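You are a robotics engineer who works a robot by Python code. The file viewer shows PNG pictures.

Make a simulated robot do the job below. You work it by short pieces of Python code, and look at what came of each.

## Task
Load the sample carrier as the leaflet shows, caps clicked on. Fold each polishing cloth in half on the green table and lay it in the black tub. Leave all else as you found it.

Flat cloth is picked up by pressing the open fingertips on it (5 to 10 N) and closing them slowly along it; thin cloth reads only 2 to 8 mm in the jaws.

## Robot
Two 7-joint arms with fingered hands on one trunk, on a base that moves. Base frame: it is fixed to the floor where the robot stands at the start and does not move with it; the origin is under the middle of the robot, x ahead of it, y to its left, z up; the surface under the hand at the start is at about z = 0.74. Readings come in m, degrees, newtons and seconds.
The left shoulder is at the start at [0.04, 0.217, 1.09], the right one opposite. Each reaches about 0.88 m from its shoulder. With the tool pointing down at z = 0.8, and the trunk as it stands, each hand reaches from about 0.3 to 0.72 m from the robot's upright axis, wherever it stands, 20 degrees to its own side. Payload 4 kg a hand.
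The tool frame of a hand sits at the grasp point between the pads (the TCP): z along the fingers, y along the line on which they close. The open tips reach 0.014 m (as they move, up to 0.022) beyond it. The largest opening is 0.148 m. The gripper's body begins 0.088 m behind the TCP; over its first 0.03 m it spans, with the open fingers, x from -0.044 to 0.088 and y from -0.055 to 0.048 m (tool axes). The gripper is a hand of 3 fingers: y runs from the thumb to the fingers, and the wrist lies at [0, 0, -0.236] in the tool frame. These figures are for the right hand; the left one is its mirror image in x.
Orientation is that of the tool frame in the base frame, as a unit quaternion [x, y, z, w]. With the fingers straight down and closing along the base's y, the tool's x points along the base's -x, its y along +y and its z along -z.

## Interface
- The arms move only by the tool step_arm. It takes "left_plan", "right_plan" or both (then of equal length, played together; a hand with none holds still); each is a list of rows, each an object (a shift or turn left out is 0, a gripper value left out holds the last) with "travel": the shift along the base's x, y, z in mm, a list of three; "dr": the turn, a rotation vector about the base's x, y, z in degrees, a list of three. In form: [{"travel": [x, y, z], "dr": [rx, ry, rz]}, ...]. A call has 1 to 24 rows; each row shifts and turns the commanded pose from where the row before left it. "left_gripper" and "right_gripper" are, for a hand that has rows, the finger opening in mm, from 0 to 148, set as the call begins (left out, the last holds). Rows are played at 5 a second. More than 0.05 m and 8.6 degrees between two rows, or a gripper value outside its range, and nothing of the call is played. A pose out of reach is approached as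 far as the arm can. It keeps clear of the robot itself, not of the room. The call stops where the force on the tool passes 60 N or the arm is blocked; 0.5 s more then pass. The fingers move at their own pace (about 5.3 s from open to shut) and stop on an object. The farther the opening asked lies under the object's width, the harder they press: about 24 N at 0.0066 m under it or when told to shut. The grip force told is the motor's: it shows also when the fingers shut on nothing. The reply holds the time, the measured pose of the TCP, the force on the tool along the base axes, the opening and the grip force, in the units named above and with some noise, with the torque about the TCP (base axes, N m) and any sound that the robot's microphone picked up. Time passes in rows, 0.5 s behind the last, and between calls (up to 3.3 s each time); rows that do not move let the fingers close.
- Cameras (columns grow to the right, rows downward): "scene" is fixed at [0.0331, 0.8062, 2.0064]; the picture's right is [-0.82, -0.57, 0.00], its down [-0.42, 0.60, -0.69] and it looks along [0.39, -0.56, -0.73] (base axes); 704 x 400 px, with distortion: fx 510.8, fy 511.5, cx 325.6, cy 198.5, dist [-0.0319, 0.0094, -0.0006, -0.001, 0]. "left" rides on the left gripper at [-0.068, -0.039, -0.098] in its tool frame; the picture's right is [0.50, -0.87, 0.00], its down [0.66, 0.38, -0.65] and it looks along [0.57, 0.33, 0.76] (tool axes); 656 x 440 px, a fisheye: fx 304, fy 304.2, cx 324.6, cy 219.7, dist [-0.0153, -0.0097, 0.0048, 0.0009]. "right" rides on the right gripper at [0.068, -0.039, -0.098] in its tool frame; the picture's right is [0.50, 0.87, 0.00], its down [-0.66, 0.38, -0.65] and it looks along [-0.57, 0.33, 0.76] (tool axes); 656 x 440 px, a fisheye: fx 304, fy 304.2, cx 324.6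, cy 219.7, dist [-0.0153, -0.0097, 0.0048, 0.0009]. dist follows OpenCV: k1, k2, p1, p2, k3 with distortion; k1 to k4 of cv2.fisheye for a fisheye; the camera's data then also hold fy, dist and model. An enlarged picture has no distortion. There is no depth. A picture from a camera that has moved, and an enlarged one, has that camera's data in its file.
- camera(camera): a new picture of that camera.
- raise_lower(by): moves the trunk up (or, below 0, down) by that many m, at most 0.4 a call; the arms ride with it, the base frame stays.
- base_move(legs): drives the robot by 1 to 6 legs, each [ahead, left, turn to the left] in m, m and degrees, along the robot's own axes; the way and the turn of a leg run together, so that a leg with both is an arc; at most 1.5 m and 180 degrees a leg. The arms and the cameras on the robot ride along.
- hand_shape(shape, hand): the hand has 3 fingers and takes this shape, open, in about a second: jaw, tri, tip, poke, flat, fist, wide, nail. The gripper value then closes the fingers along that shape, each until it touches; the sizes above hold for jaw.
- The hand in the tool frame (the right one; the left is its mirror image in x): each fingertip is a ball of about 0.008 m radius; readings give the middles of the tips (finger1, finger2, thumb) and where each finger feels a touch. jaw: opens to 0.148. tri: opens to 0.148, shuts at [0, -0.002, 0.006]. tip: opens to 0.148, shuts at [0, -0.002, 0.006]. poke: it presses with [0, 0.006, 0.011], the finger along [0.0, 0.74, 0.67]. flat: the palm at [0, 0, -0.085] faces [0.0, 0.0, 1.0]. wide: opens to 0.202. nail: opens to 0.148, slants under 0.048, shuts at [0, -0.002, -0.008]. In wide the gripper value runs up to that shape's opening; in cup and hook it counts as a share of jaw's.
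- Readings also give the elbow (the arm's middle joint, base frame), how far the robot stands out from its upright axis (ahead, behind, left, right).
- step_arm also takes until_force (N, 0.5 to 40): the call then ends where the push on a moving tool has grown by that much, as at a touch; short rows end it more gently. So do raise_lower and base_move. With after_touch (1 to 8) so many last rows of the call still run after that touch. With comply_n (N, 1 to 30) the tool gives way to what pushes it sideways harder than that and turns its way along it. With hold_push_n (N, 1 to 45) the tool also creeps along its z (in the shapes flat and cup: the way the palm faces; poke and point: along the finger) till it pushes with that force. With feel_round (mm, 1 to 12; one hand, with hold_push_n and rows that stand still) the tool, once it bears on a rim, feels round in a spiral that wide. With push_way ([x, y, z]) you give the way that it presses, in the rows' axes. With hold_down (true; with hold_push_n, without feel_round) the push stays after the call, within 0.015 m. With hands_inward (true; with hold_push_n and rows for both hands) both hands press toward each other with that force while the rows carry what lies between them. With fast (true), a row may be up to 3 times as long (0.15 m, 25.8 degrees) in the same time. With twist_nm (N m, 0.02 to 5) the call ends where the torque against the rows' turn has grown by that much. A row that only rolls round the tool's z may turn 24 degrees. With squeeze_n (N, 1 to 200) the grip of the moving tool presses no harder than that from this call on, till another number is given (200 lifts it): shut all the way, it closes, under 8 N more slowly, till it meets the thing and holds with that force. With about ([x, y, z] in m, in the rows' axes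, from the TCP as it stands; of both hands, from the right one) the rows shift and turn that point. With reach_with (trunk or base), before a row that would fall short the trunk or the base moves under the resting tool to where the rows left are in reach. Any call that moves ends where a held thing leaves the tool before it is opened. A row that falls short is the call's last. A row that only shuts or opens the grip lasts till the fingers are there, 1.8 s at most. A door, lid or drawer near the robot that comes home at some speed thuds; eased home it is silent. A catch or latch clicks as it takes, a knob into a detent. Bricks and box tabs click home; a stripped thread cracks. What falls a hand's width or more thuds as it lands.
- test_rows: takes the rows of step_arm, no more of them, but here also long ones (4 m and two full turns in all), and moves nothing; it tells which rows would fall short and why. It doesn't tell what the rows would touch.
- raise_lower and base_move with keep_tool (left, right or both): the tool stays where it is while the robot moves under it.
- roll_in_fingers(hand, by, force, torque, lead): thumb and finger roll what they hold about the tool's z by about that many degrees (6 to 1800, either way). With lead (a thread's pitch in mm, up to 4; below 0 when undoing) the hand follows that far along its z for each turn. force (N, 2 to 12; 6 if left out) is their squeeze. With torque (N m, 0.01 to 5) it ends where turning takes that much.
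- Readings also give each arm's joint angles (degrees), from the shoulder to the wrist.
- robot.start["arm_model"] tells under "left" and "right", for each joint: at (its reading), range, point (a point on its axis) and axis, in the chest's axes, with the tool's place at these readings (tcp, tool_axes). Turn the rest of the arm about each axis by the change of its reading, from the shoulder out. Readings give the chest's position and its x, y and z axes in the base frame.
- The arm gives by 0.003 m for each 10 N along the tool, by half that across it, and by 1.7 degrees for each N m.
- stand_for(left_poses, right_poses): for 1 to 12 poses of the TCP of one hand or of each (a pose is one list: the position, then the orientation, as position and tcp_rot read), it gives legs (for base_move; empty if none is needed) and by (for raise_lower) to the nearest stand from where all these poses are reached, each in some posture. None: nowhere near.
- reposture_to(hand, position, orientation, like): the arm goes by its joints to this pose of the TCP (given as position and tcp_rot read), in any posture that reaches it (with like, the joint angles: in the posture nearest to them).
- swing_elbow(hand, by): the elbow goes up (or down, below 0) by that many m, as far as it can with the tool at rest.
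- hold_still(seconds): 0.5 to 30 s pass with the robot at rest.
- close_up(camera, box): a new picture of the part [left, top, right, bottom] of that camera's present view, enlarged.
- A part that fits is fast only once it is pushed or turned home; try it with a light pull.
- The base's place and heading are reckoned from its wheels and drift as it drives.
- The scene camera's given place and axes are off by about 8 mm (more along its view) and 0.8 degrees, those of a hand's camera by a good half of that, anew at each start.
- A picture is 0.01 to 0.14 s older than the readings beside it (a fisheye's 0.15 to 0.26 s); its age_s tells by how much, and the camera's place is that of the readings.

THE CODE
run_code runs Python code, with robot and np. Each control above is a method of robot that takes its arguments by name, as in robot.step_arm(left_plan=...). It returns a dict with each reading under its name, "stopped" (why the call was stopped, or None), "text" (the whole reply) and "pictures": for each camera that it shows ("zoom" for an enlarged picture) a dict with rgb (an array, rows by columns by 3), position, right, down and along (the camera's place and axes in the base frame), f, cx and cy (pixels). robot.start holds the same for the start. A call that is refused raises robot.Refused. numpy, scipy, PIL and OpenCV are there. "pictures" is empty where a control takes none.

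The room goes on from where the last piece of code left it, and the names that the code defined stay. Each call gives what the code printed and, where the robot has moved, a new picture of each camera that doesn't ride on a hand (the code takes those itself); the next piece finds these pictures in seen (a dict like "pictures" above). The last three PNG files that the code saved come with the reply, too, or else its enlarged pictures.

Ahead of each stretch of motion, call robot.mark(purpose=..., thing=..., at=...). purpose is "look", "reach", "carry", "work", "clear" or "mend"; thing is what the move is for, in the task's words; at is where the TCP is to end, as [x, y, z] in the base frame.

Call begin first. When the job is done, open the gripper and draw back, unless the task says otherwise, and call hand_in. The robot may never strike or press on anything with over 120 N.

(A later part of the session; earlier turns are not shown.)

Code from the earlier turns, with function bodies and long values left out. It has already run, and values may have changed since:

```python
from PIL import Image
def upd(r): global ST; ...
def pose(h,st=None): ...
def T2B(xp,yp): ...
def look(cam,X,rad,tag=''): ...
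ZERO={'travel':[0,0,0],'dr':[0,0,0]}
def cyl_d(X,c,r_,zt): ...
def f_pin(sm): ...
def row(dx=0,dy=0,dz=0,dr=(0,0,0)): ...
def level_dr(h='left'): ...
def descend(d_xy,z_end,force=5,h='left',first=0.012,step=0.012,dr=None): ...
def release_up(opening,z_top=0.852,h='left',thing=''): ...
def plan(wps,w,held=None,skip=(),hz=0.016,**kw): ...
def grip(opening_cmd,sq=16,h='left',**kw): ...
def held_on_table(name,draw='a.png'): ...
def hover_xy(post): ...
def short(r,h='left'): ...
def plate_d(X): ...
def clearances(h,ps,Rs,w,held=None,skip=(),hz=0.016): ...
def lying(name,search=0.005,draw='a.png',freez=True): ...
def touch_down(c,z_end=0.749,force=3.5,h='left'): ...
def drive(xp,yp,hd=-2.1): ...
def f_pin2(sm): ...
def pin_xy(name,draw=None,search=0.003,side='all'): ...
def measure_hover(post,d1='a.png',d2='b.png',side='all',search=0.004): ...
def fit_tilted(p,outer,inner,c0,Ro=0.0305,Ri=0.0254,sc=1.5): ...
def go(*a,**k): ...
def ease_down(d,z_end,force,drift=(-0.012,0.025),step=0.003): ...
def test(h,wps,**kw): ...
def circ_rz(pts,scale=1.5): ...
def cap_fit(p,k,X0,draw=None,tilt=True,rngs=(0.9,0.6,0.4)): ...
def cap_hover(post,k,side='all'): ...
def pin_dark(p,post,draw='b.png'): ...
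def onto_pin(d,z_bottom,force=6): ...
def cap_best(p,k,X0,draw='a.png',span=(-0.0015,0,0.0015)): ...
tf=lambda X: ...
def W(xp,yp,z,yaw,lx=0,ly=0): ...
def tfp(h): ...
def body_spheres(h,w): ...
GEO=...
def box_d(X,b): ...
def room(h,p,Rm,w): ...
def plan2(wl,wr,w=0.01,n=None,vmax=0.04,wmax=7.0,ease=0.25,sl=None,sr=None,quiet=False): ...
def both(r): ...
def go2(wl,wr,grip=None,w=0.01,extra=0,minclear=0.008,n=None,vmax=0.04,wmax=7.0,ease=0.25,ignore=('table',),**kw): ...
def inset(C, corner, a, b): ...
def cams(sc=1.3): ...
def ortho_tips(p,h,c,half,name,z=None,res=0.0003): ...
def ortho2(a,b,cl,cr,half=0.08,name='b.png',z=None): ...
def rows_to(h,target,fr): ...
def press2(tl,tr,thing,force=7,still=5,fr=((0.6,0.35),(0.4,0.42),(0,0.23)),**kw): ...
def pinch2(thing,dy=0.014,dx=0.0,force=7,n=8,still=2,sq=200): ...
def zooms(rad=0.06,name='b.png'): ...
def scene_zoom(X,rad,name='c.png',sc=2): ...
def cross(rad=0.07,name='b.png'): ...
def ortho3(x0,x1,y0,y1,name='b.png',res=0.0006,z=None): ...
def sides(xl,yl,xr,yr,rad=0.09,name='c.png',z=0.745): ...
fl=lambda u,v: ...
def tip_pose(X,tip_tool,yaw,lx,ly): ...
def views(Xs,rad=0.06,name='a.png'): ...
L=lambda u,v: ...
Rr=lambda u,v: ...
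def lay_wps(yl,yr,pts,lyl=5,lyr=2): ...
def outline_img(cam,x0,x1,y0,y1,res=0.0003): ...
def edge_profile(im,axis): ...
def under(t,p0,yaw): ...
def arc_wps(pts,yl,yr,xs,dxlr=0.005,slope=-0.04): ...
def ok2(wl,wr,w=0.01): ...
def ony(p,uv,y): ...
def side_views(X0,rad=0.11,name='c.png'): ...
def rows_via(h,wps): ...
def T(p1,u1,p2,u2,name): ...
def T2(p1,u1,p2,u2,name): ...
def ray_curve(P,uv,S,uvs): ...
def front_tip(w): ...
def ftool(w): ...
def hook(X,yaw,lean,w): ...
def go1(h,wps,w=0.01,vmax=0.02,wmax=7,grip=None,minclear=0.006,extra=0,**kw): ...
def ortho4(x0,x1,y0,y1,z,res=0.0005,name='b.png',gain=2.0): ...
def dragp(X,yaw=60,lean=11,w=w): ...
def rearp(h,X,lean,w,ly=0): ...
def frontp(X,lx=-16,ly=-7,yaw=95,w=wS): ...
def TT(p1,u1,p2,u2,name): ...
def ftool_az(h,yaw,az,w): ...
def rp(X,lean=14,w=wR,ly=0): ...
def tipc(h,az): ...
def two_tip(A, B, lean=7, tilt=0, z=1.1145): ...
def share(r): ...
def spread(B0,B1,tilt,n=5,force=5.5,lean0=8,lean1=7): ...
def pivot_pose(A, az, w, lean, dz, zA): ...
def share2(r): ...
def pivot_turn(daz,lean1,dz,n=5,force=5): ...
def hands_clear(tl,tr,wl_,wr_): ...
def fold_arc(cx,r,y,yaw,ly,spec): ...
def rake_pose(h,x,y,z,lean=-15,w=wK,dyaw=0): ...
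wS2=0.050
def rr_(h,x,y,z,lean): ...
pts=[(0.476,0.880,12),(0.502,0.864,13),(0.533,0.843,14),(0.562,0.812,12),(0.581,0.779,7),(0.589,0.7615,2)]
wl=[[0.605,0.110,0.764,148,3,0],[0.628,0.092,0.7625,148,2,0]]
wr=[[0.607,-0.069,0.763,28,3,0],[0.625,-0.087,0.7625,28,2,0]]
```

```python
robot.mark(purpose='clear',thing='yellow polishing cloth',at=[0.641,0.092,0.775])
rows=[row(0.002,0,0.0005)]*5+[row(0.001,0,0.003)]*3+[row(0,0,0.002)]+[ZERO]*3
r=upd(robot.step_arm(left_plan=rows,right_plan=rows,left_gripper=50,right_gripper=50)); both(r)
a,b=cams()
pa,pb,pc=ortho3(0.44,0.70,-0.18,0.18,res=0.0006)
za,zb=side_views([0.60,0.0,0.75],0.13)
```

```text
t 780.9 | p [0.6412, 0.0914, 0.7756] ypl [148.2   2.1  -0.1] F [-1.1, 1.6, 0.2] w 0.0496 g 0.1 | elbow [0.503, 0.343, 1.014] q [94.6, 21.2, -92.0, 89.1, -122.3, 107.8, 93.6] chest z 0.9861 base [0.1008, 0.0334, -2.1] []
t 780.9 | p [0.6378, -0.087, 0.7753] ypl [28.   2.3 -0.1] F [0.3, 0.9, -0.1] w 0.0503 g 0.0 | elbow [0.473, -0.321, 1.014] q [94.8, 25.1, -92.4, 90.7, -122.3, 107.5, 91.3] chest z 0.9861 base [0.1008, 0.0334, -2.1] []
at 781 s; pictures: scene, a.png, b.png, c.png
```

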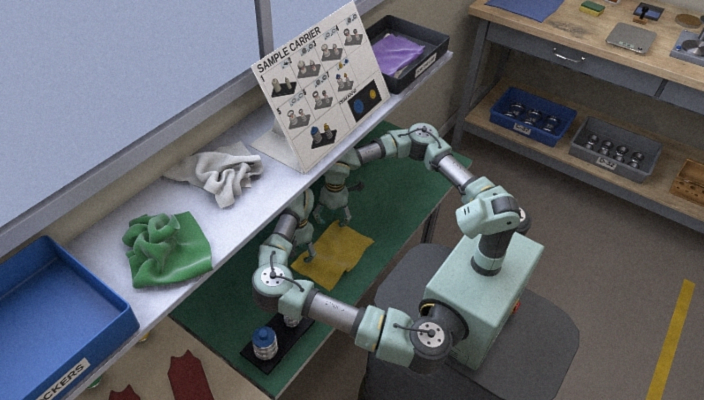

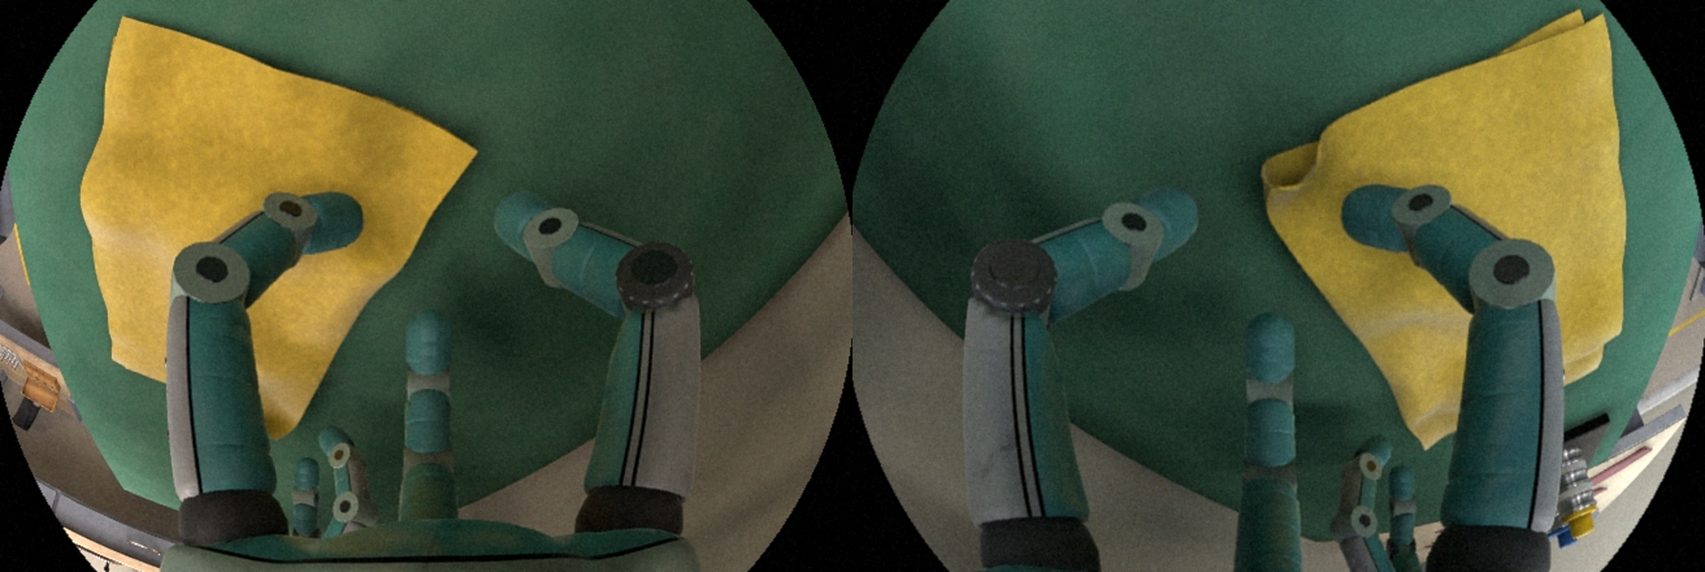

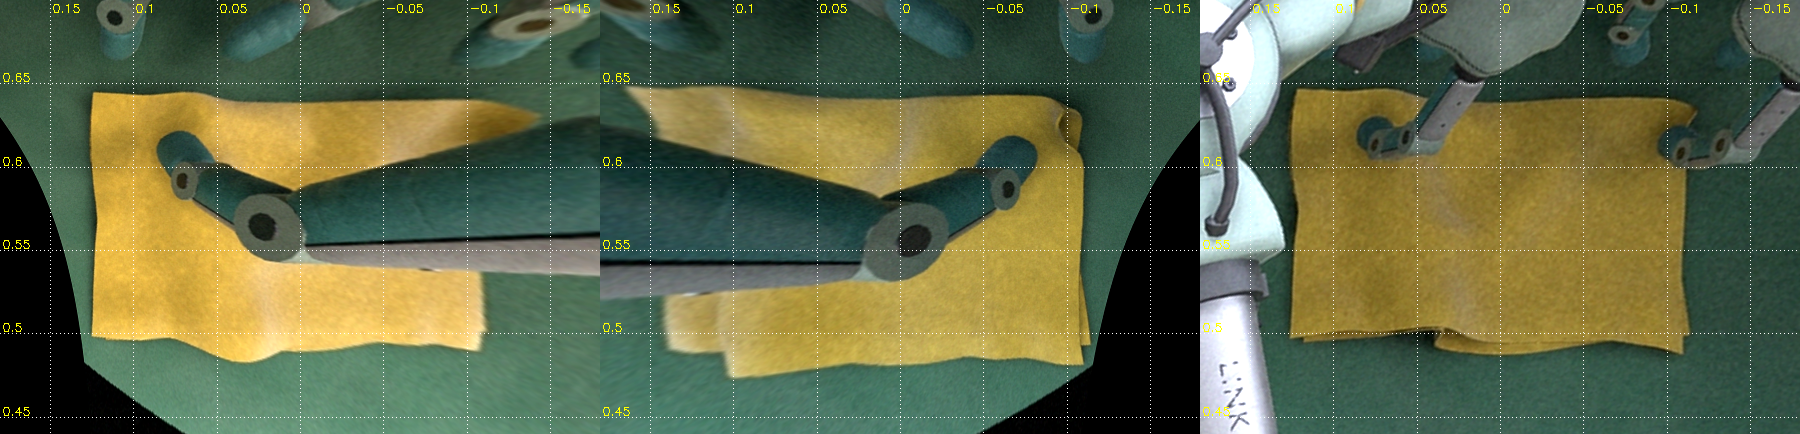

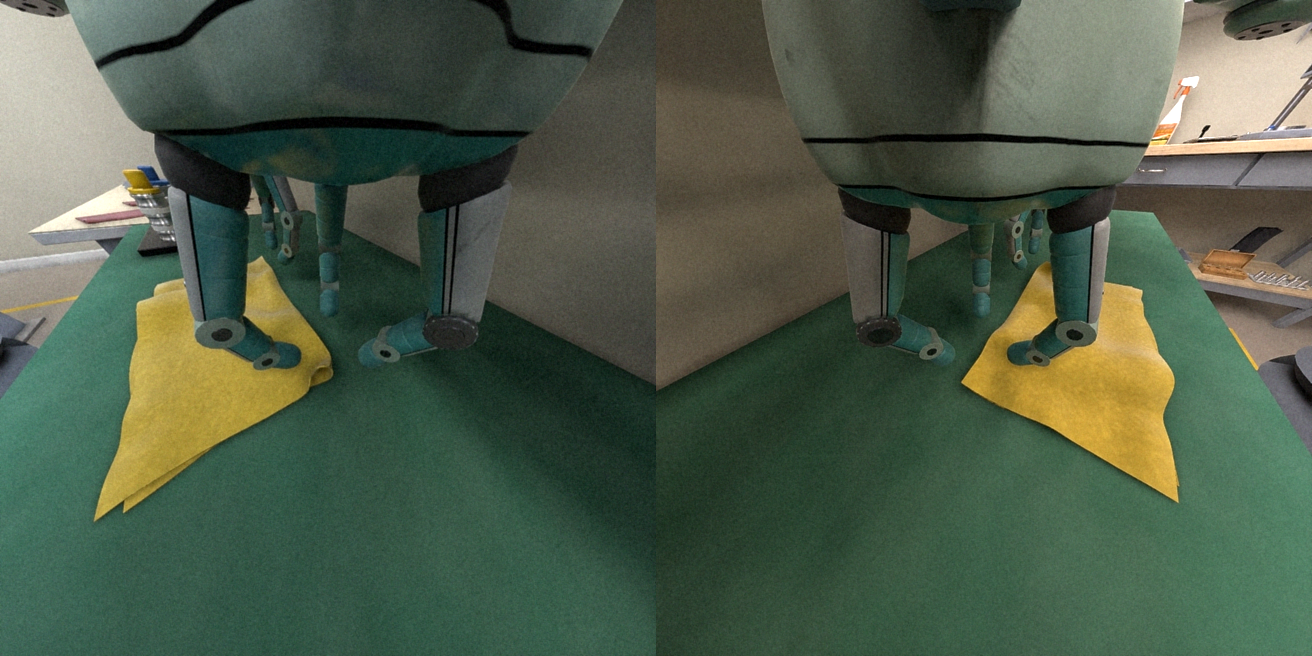

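```python
r=upd(robot.hold_still(seconds=1.5))
wl=[rr_('left',0.612,0.091,0.760,-1),rr_('left',0.613,0.091,0.7508,-3.5)]; wr=[rr_('right',0.609,-0.082,0.760,-1),rr_('right',0.611,-0.081,0.7510,-3.5)]
robot.mark(purpose='reach',thing='yellow polishing cloth',at=wl[-1][:3])
r=go2(wl,wr,w=wS2,vmax=0.006,wmax=3,minclear=0.004,extra=1)
print([tipc('left',az).round(4) for az in (60,-60,180)],[tipc('right',az).round(4) for az in (60,-60,180)])
a,b=cams()
ortho2(a,b,[0.63,0.09],[0.63,-0.08])
```

```text
6 rows {'l:shelf': (0.021, 0.0), 'l:table': (0.0, 6.0), 'r:shelf': (0.021, 0.0), 'r:table': (0.001, 6.0), 'hands': (0.039, 4.5)}
t 784.0 | p [0.6473, 0.0899, 0.756] ypl [148.   -3.4   0.3] F [-1.0, 2.6, 3.1] w 0.05 g 0.1 | elbow [0.508, 0.326, 1.003] q [92.9, 18.5, -93.4, 80.7, -119.1, 108.8, 87.1] chest z 0.9862 base [0.1008, 0.0334, -2.1] []
t 784.0 | p [0.6455, -0.0816, 0.7565] ypl [27.9 -3.6  0.2] F [0.9, 0.5, 2.9] w 0.0503 g 0.0 | elbow [0.481, -0.3, 1.004] q [93.1, 21.6, -93.8, 81.3, -118.8, 108.7, 84.7] chest z 0.9862 base [0.1008, 0.0334, -2.1] []
[array([0.6645, 0.1182, 0.7488]), array([0.6633, 0.0607, 0.7487]), array([0.6139, 0.0919, 0.7522])] [array([ 0.6633, -0.054 ,  0.7492]), array([ 0.6606, -0.1108,  0.7491]), array([ 0.6112, -0.08  ,  0.7526])]
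at 784 s; pictures: scene, a.png, b.png
```

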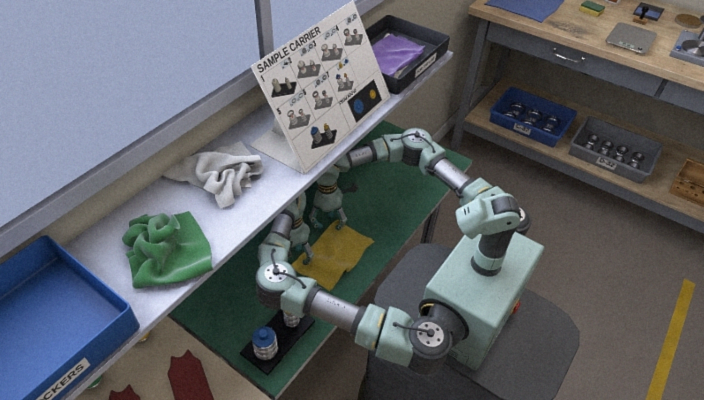

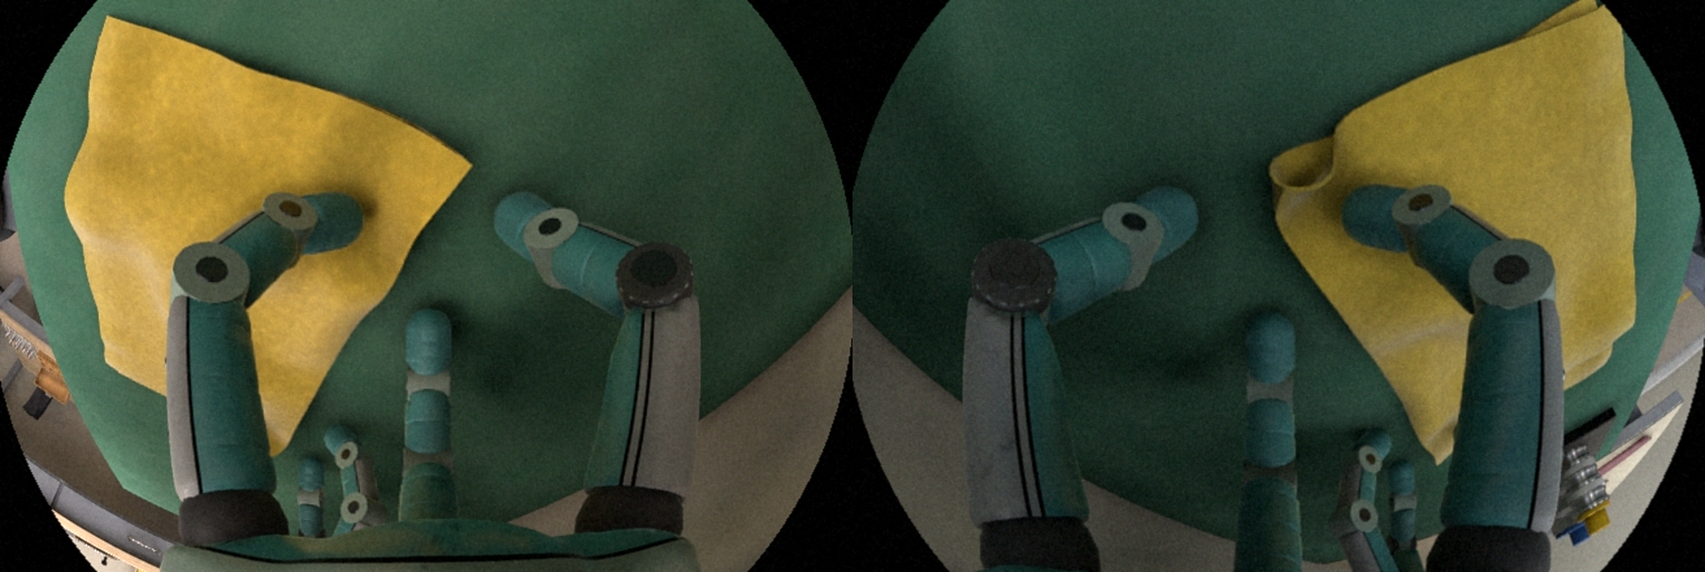

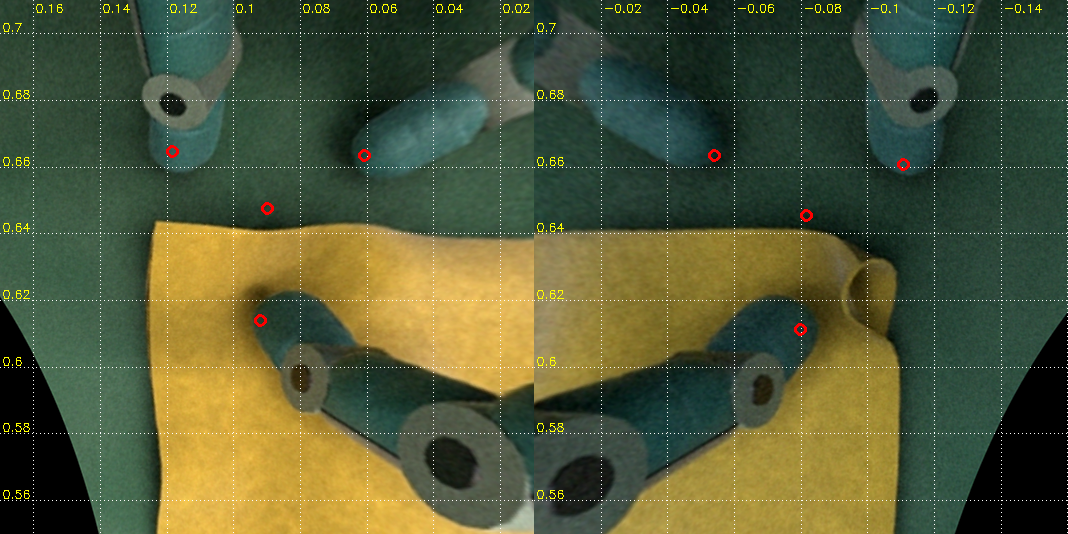

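```python
robot.mark(purpose='work',thing='yellow polishing cloth',at=[0.625,0.09,0.756])
rows=[row(-0.022/7,0,-0.0003/7)]*7+[ZERO]*5
r=upd(robot.step_arm(left_plan=rows,right_plan=rows,left_gripper=0,right_gripper=0,squeeze_n=14)); both(r)
a,b=cams()
za=look('left',pose('left')[0]+[0,0,-0.008],0.05); zb=look('right',pose('right')[0]+[0,0,-0.008],0.05)
Image.fromarray(np.clip(np.concatenate([za['rgb'],zb['rgb']],1)*1.8,0,255).astype(np.uint8)).save('c.png')
pa,pb,pc=ortho3(0.44,0.70,-0.18,0.18,res=0.0006)
```

```text
t 787.0 | p [0.6266, 0.09, 0.7565] ypl [147.8  -3.3   0.1] F [-0.4, 1.9, 3.0] w 0.0 g 13.6 | elbow [0.506, 0.337, 1.002] q [92.6, 20.3, -92.7, 86.9, -119.6, 108.9, 91.4] chest z 0.9861 base [0.1009, 0.0335, -2.0] []
t 787.0 | p [0.625, -0.0806, 0.7576] ypl [28.1 -3.6  0.2] F [3.0, 2.2, 5.6] w 0.0 g 13.8 | elbow [0.477, -0.312, 1.004] q [93.1, 23.4, -93.2, 87.4, -119.2, 109.0, 88.6] chest z 0.9861 base [0.1009, 0.0335, -2.0] []
at 787 s; pictures: scene, a.png, c.png, b.png
```

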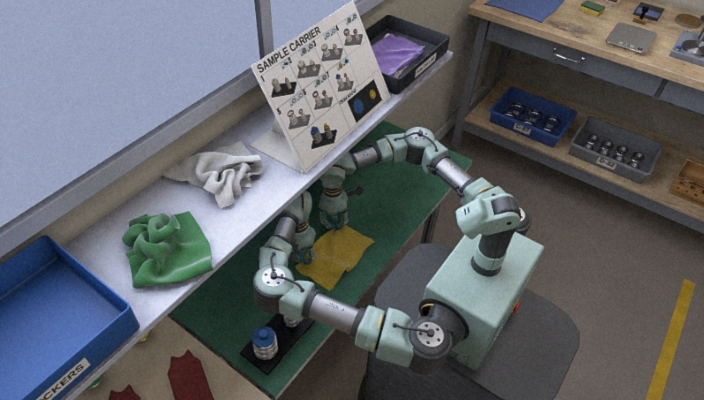

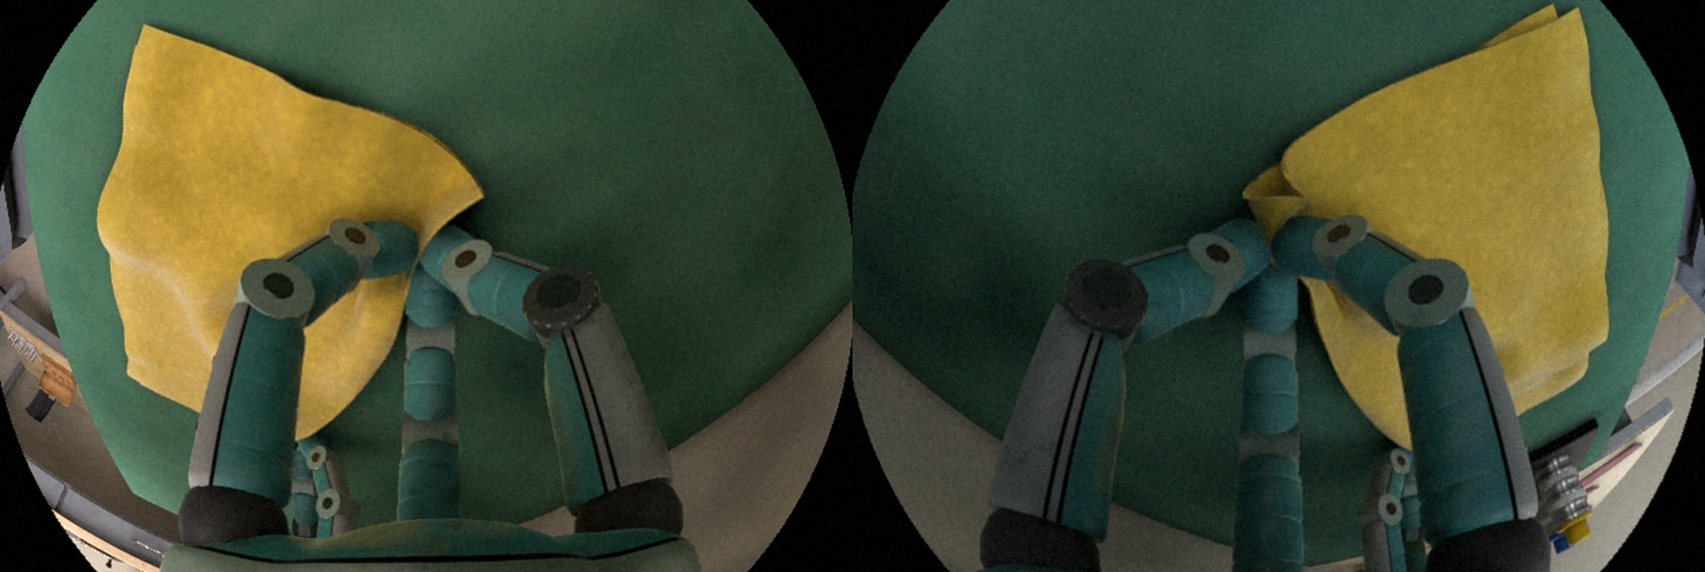

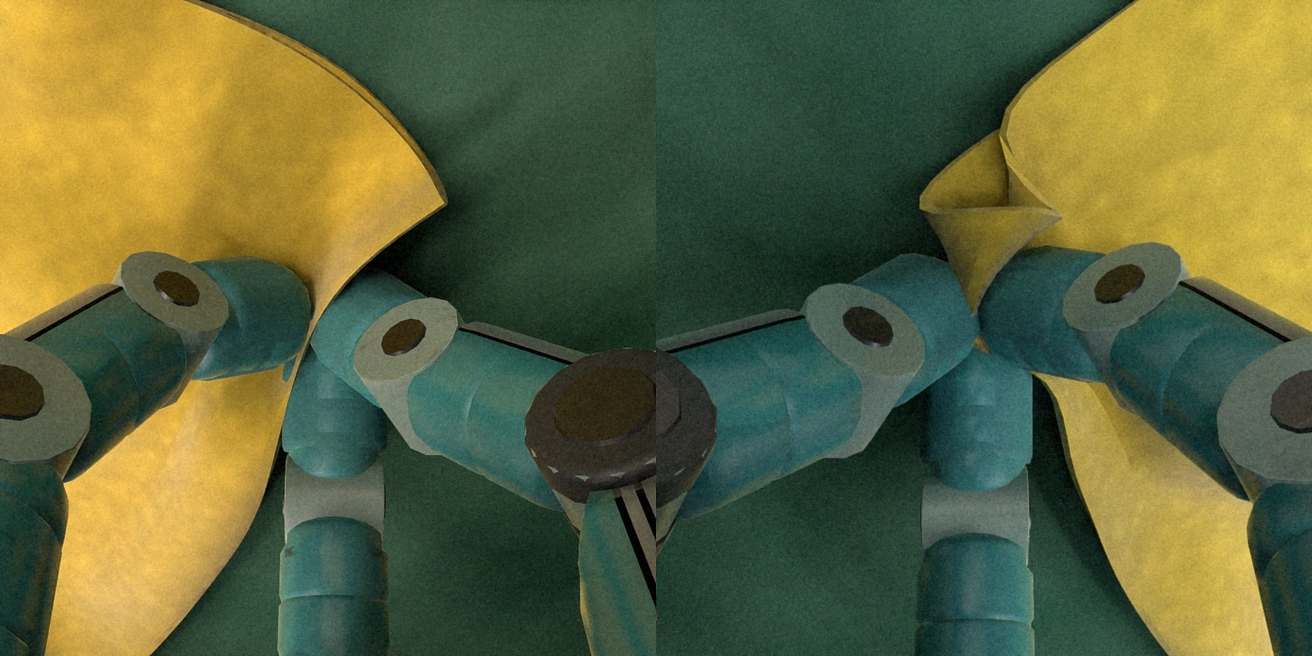

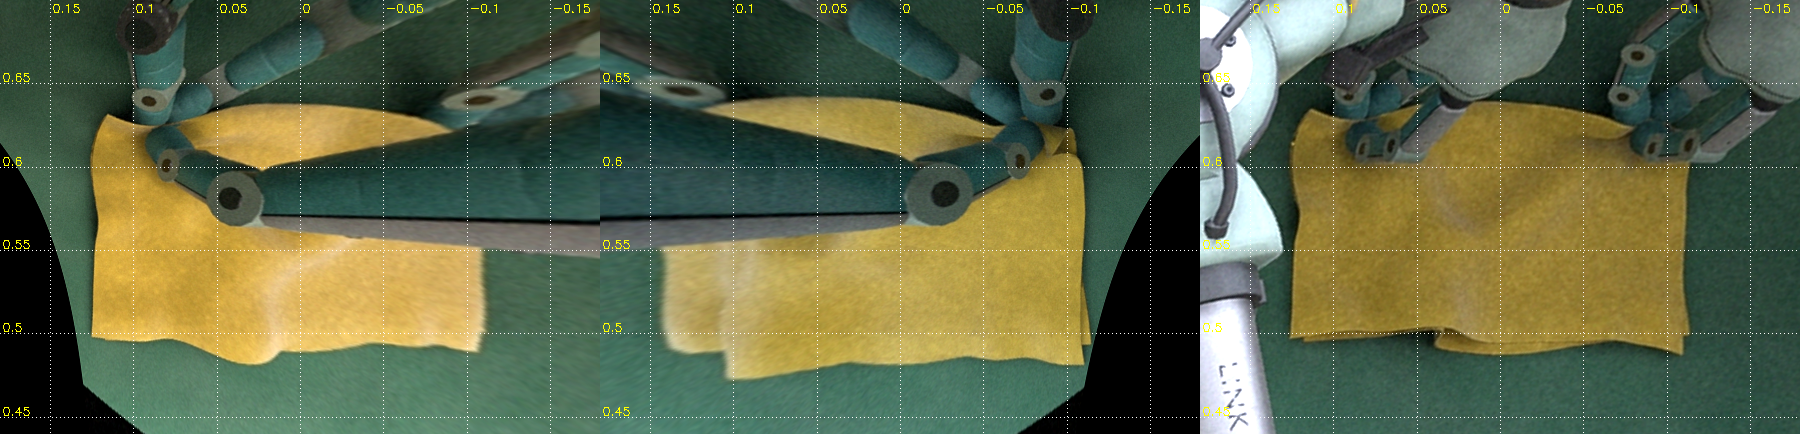

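```python
pts=[(0.619,0.776,5),(0.596,0.805,19),(0.556,0.845,20),(0.515,0.888,15),(0.482,0.935,12)]
wl=[[x+0.002,0.090+0.0012*(i+1),z,148,ln,0] for i,(x,z,ln) in enumerate(pts)]; wr=[[x-0.002,-0.0806+0.0003*(i+1),z,28,ln,0] for i,(x,z,ln) in enumerate(pts)]
print(ok2(wl,wr))
robot.mark(purpose='carry',thing='yellow polishing cloth',at=wl[-1][:3])
r=go2(wl,wr,vmax=0.018,wmax=5,extra=1,minclear=0.012)
a,b=cams()
pz=scene_zoom([0.48,0.01,0.85],0.16,name='b.png')
```

```text
(True, 'every row is in reach\nleft fingertips at the last pose, as now bent (base frame): [[0.473, 0.096, 0.925], [0.489, 0.09, 0.927], [0.487, 0.101, 0.927]]\nright fingertips at the last pose, as now bent (base frame): [[0.471, -0.079, 0.924], [0.484, -0.073, 0.926], [0.484, -0.087, 0.926]]', {'l:shelf': (0.017, 3.0), 'l:table': (0.003, 0.0), 'r:shelf': (0.017, 3.0), 'r:table': (0.004, 0.0), 'hands': (0.038, 0.5)})
20 rows {'l:shelf': (0.017, 5.0), 'l:table': (0.003, 0.0), 'r:shelf': (0.016, 5.0), 'r:table': (0.004, 0.0), 'hands': (0.038, 1.0)}
t 791.9 | p [0.4833, 0.0957, 0.9335] ypl [147.9  11.9  -0.1] F [-0.4, 1.8, 0.5] w 0.0 g 13.8 | elbow [0.47, 0.369, 1.121] q [111.8, 25.2, -77.5, 123.3, -116.0, 123.1, 117.5] chest z 0.9861 base [0.1008, 0.0334, -2.1] []
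t 791.9 | p [0.479, -0.0803, 0.9329] ypl [28.  11.7 -0. ] F [0.1, 1.3, -1.2] w 0.0 g 13.5 | elbow [0.432, -0.354, 1.115] q [111.8, 30.9, -77.5, 125.4, -115.1, 122.5, 114.5] chest z 0.9861 base [0.1008, 0.0334, -2.1] []
at 793 s; pictures: scene, a.png, b.png
```

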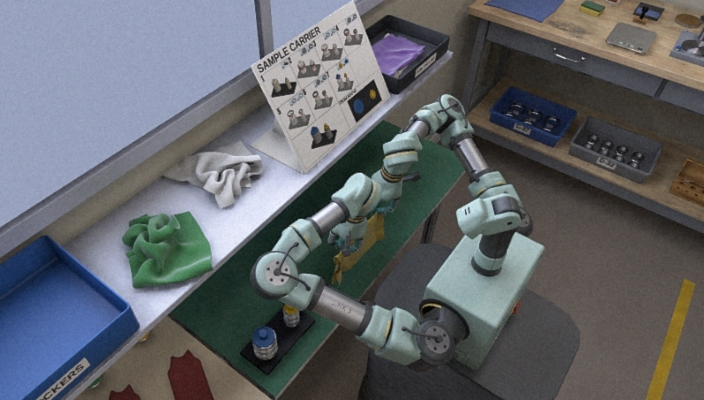

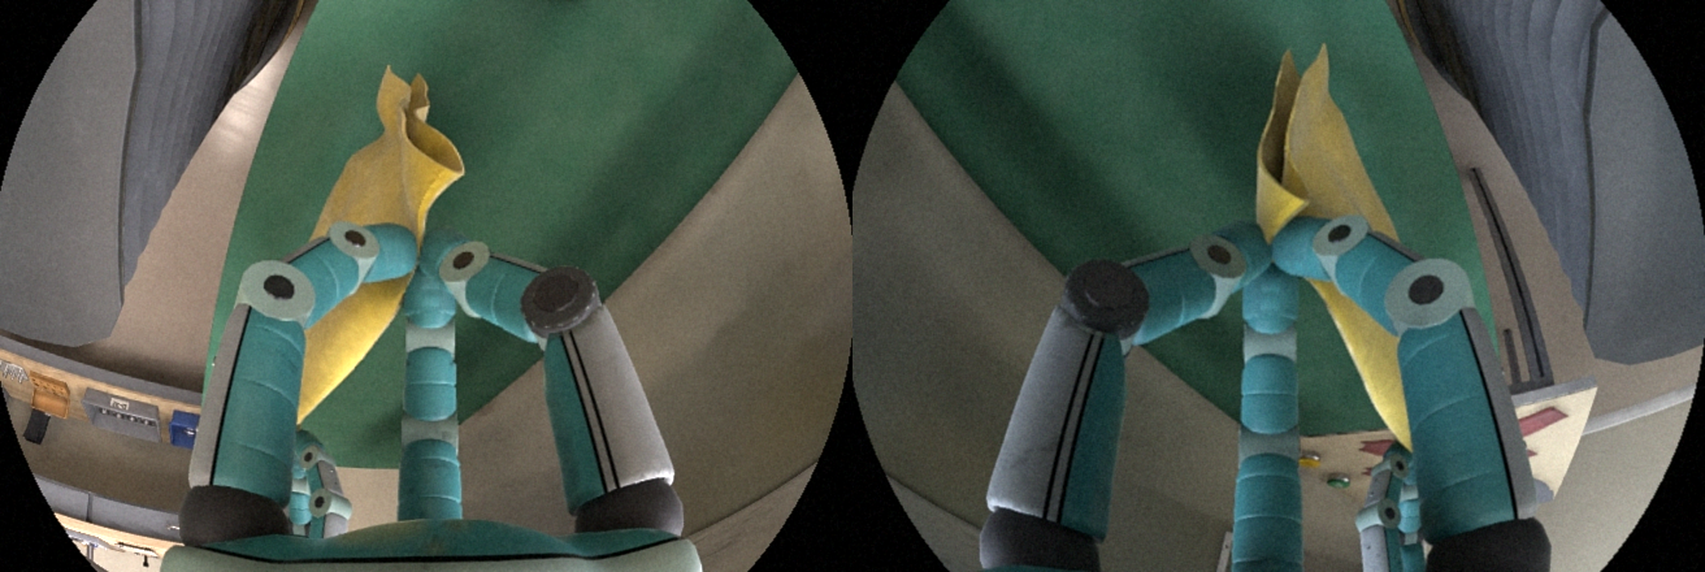

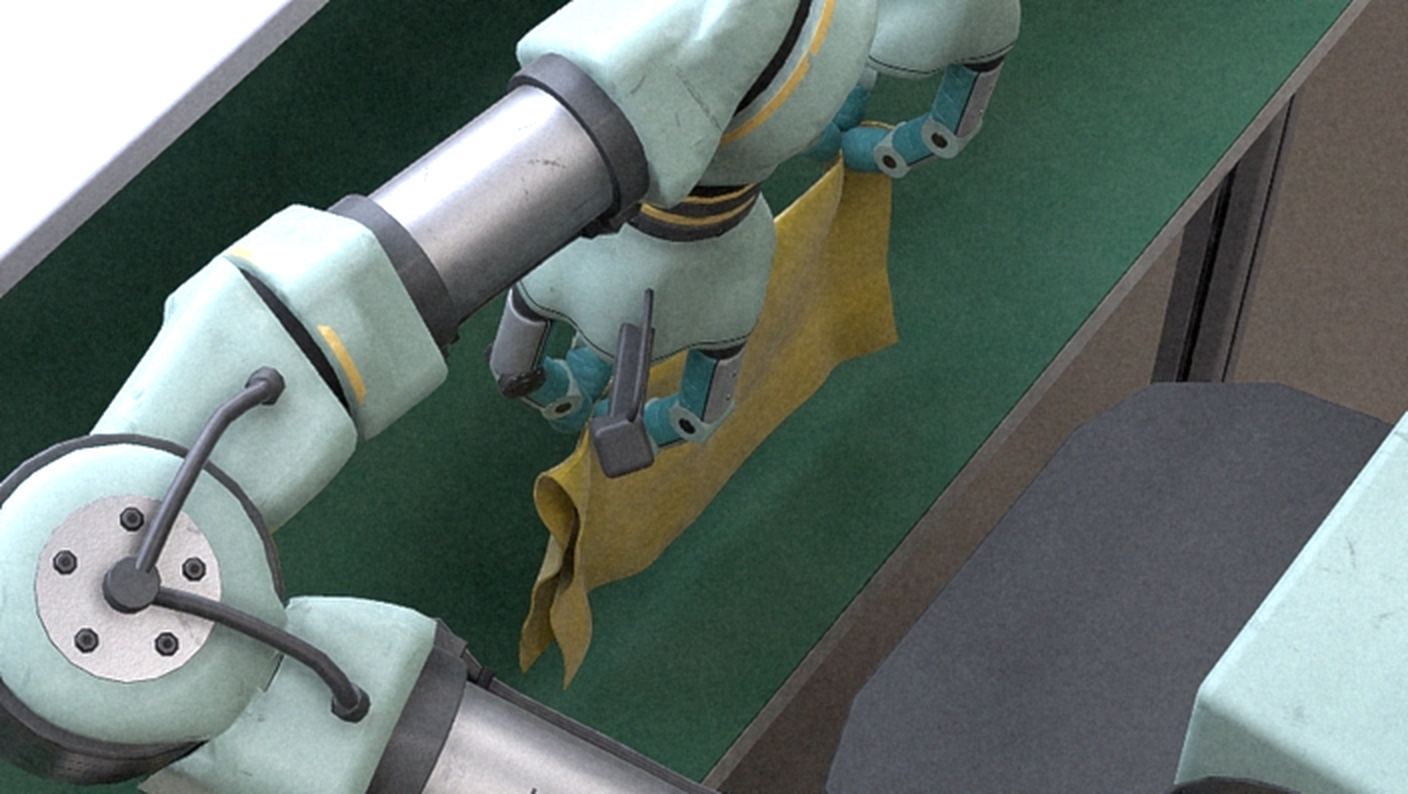

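```python
p=pose('left')[0]
robot.mark(purpose='carry',thing='yellow polishing cloth',at=[p[0],p[1],p[2]+0.343])
r=upd(robot.raise_lower(by=0.343)); both(r)
assert not r['stopped']
robot.mark(purpose='carry',thing='yellow polishing cloth',at=[*T2B(0.48,-0.42),1.277])
r=drive(0.107,-0.497); short(r,'right')
r=upd(robot.hold_still(seconds=0.6)); both(r); print(tfp('left'),tfp('right'))
a,b=cams()
pa,pb,pc=ortho3(0.56,0.88,-0.74,-0.34,z=1.112,res=0.0007)
pz=scene_zoom([0.6,-0.5,1.16],0.24)
```

```text
t 797.9 | p [0.4836, 0.0955, 1.275] ypl [147.9  11.9  -0.1] F [-0.7, 1.4, 1.0] w 0.0 g 13.8 | elbow [0.469, 0.369, 1.465] q [112.3, 25.3, -78.0, 123.5, -115.3, 122.2, 118.0] chest z 1.328 base [0.1008, 0.0334, -2.1] []
t 797.9 | p [0.4791, -0.0803, 1.2741] ypl [28.  11.7 -0. ] F [0.1, 0.9, -0.7] w 0.0 g 13.3 | elbow [0.431, -0.355, 1.459] q [112.3, 30.9, -78.1, 125.7, -114.4, 121.6, 115.2] chest z 1.328 base [0.1008, 0.0334, -2.1] []
leg [0.0075, -0.5341, 0.0]
t 801.4 | p [0.4724, -0.4241, 1.2759] ypl [148.4  11.6   0.1] F [-0.4, 1.4, 0.6] w 0.0 g 13.8 | elbow [0.456, -0.153, 1.465] q [112.4, 25.3, -78.1, 123.1, -115.1, 122.4, 117.6] chest z 1.3279 base [0.091, -0.4891, -1.5] []
t 801.4 | p [0.4688, -0.6002, 1.2755] ypl [28.4 11.8 -0.1] F [0.3, 1.1, -0.8] w 0.0 g 14.1 | elbow [0.422, -0.877, 1.46] q [112.4, 30.9, -78.0, 125.6, -114.3, 121.7, 115.1] chest z 1.3279 base [0.091, -0.4891, -1.5] []
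t 802.2 | p [0.4726, -0.4261, 1.276] ypl [148.3  11.6   0.2] F [-0.1, 1.0, 1.1] w 0.0 g 13.9 | elbow [0.456, -0.153, 1.465] q [112.4, 25.3, -78.1, 123.1, -115.1, 122.4, 117.6] chest z 1.328 base [0.091, -0.4892, -1.5] []
t 802.2 | p [0.4691, -0.6023, 1.2751] ypl [28.4 11.7  0. ] F [0.1, 1.1, -0.9] w 0.0 g 13.8 | elbow [0.422, -0.877, 1.46] q [112.4, 30.9, -78.0, 125.6, -114.3, 121.7, 115.1] chest z 1.328 base [0.091, -0.4892, -1.5] []
[ 0.4879 -0.4085  1.276 ] [ 0.4909 -0.5847  1.2751]
at 803 s; pictures: scene, a.png, b.png, c.png
```

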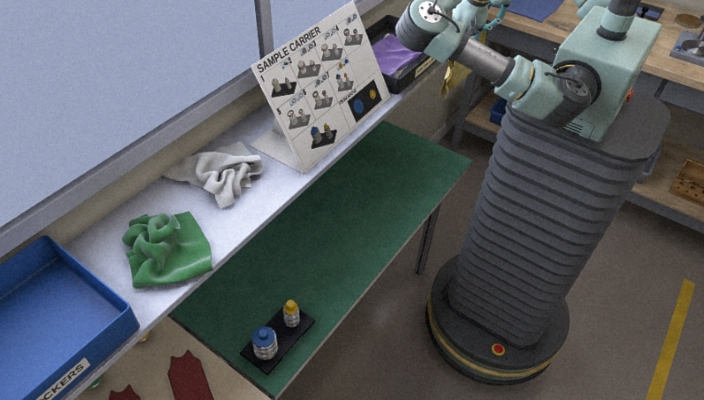

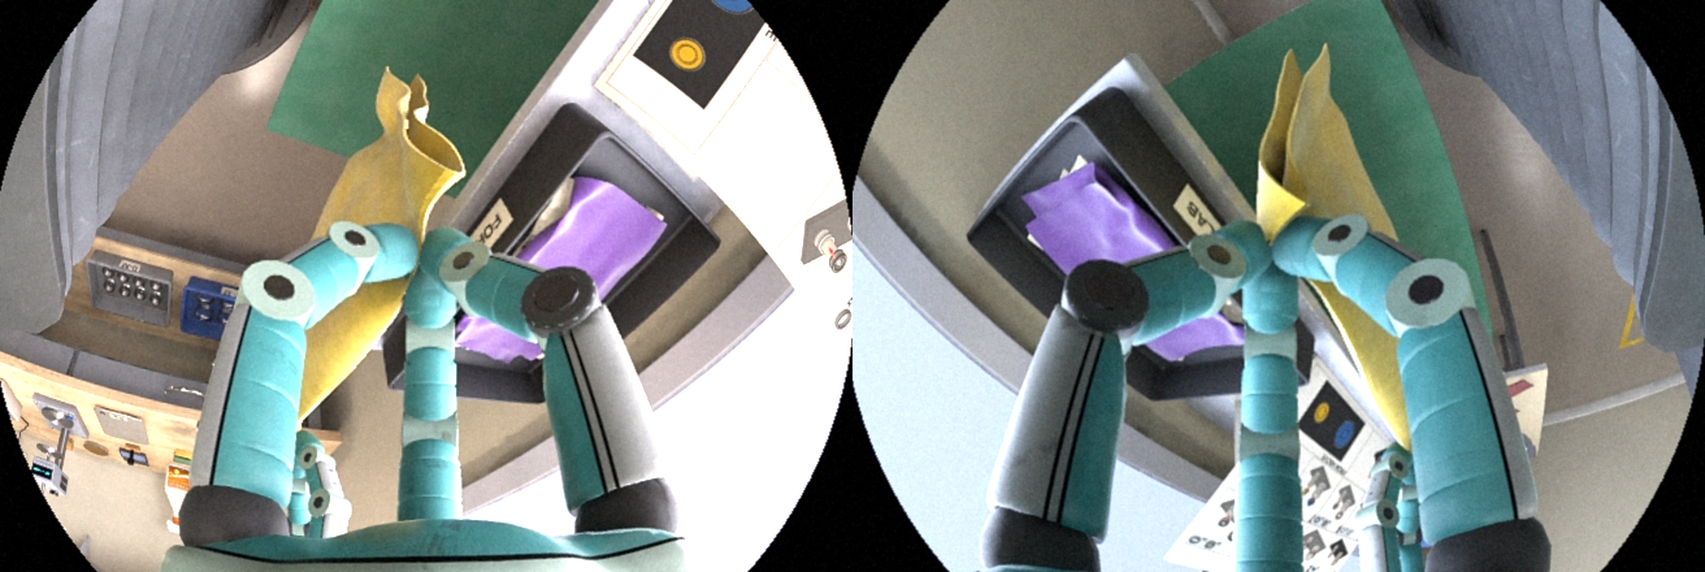

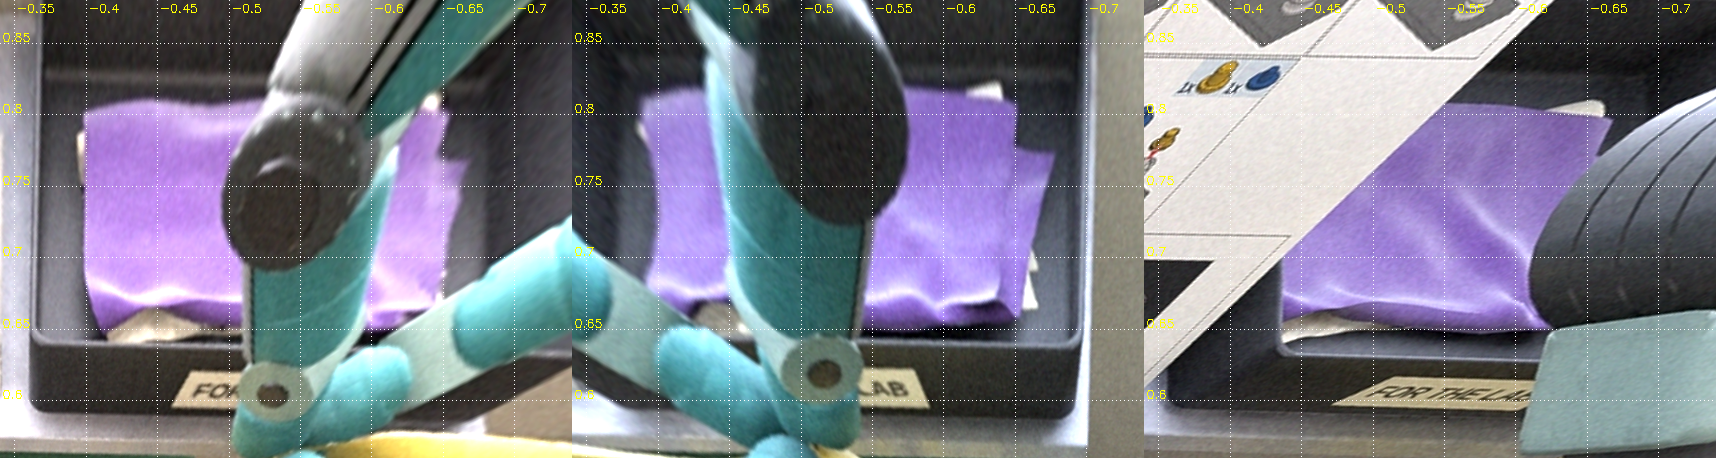

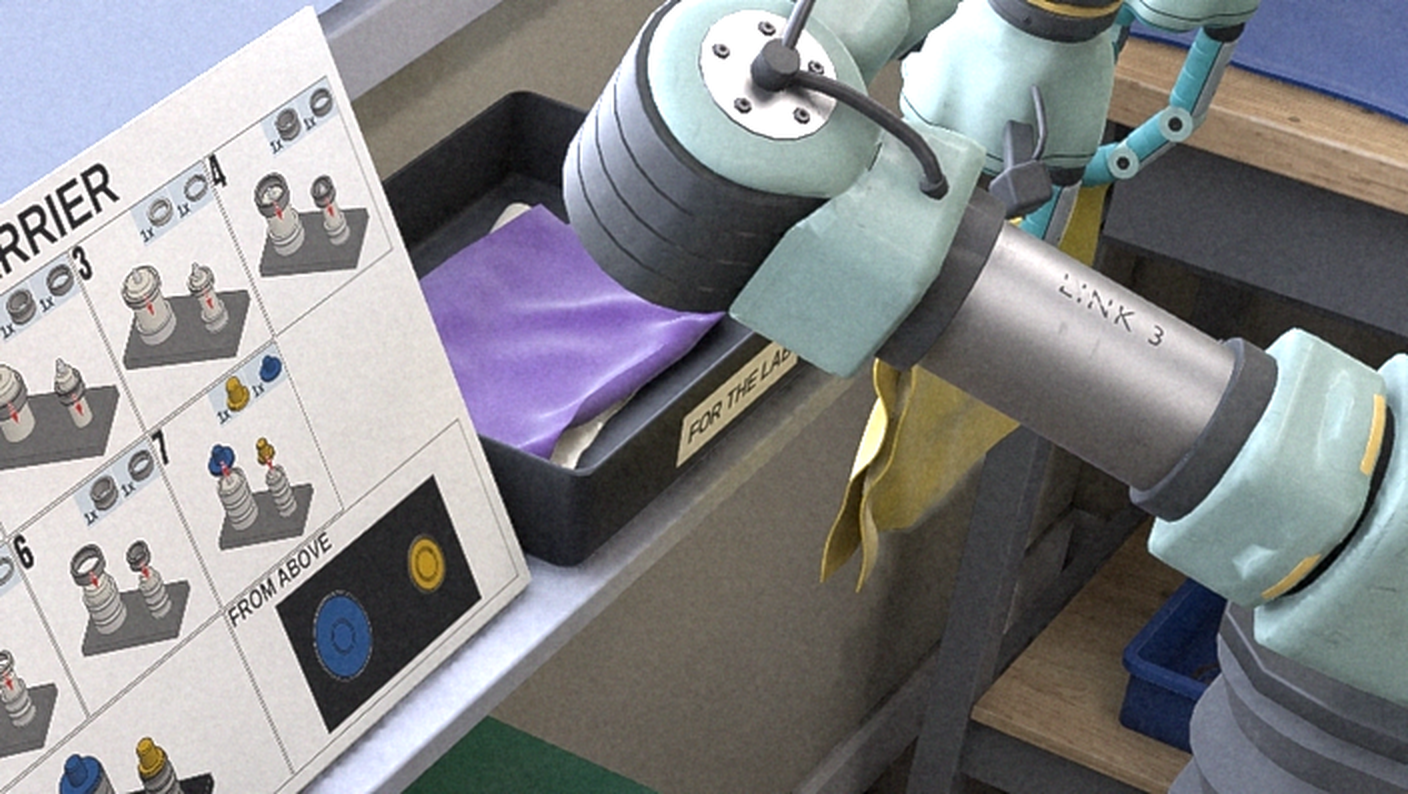

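```python
X1=TT(a,(418/1.3,74/1.3),pz,(821/2,582/2),'front layer L')
X2=TT(a,(389/1.3,66/1.3),pz,(858/2,591/2),'rear layer L')
dy=0.007
GEO['tub']=(0.614,0.865,-0.672+dy,-0.343+dy); GEO['leaf']=(0.62,1.105,0.776,1.367,-0.319+dy)
yl,yr=-0.415,-0.591
pts=[(0.525,1.312,11,0.5),(0.585,1.338,12,1),(0.70,1.33,18,1),(0.795,1.31,26,1),(0.832,1.288,28,1)]
wl,wr=lay_wps(yl,yr,pts)
p2=[(0.828,1.270,27,1),(0.808,1.254,25,1),(0.772,1.243,21,1),(0.737,1.221,15,1),(0.708,1.19,7,1),(0.692,1.165,1,1),(0.684,1.148,-3,1)]
w1,w2=lay_wps(yl,yr,pts+p2); print(ok2(w1,w2))
```

```text
front layer L [ 0.4792 -0.397   1.1309] [[ 0.4935 -0.3792  1.1309]] [0.0015 0.0015]
rear layer L [ 0.4608 -0.3997  1.1317] [[ 0.4751 -0.3826  1.1317]] [0.0017 0.0017]
(True, 'every row is in reach\nleft fingertips at the last pose, as now bent (base frame): [[0.656, -0.442, 1.142], [0.672, -0.445, 1.14], [0.669, -0.436, 1.141]]\nright fingertips at the last pose, as now bent (base frame): [[0.652, -0.615, 1.141], [0.665, -0.608, 1.141], [0.665, -0.622, 1.142]]', {'l:shelf': (0.027, 21.0), 'l:wall': (0.031, 13.0), 'l:tub': (0.022, 21.0), 'l:leaflet': (0.028, 13.0), 'r:shelf': (0.027, 21.0), 'r:wall': (0.032, 13.0), 'r:tub': (0.022, 21.0)})
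at 803 s; pictures: scene
```

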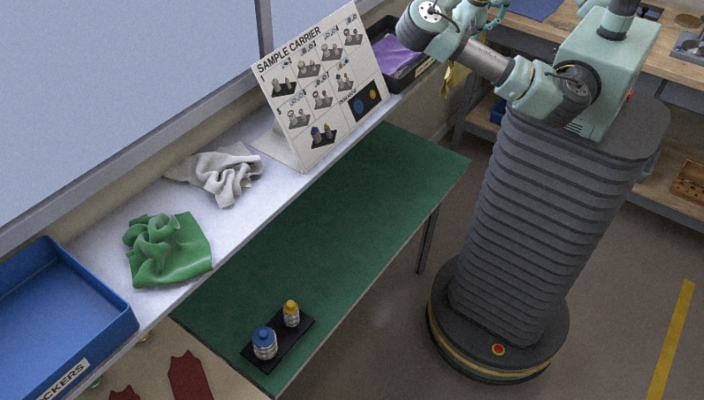

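```python
yl,yr=-0.412,-0.588
wl,wr=lay_wps(yl,yr,pts)
robot.mark(purpose='carry',thing='yellow polishing cloth',at=wl[-1][:3])
r=go2(wl,wr,vmax=0.025,wmax=5,ease=0.3,extra=2)
a,b=cams()
pz=scene_zoom([0.76,-0.53,1.16],0.2)
```

```text
22 rows {'l:wall': (0.03, 22.0), 'l:leaflet': (0.028, 22.0), 'r:wall': (0.03, 22.0)}
t 808.6 | p [0.8163, -0.4428, 1.2878] ypl [150.2  28.    4.9] F [-0.3, 1.6, 1.4] w 0.0 g 14.3 | elbow [0.485, -0.288, 1.446] q [109.1, 4.0, -96.4, 47.3, -126.4, 99.2, 74.8] chest z 1.328 base [0.091, -0.4892, -1.5] []
t 808.6 | p [0.8095, -0.6182, 1.2879] ypl [30.1 27.8  2. ] F [0.0, 1.6, -1.9] w 0.0 g 14.2 | elbow [0.469, -0.781, 1.433] q [106.8, 14.8, -89.6, 56.4, -124.9, 96.1, 71.6] chest z 1.328 base [0.091, -0.4892, -1.5] []
at 809 s; pictures: scene, a.png, c.png
```

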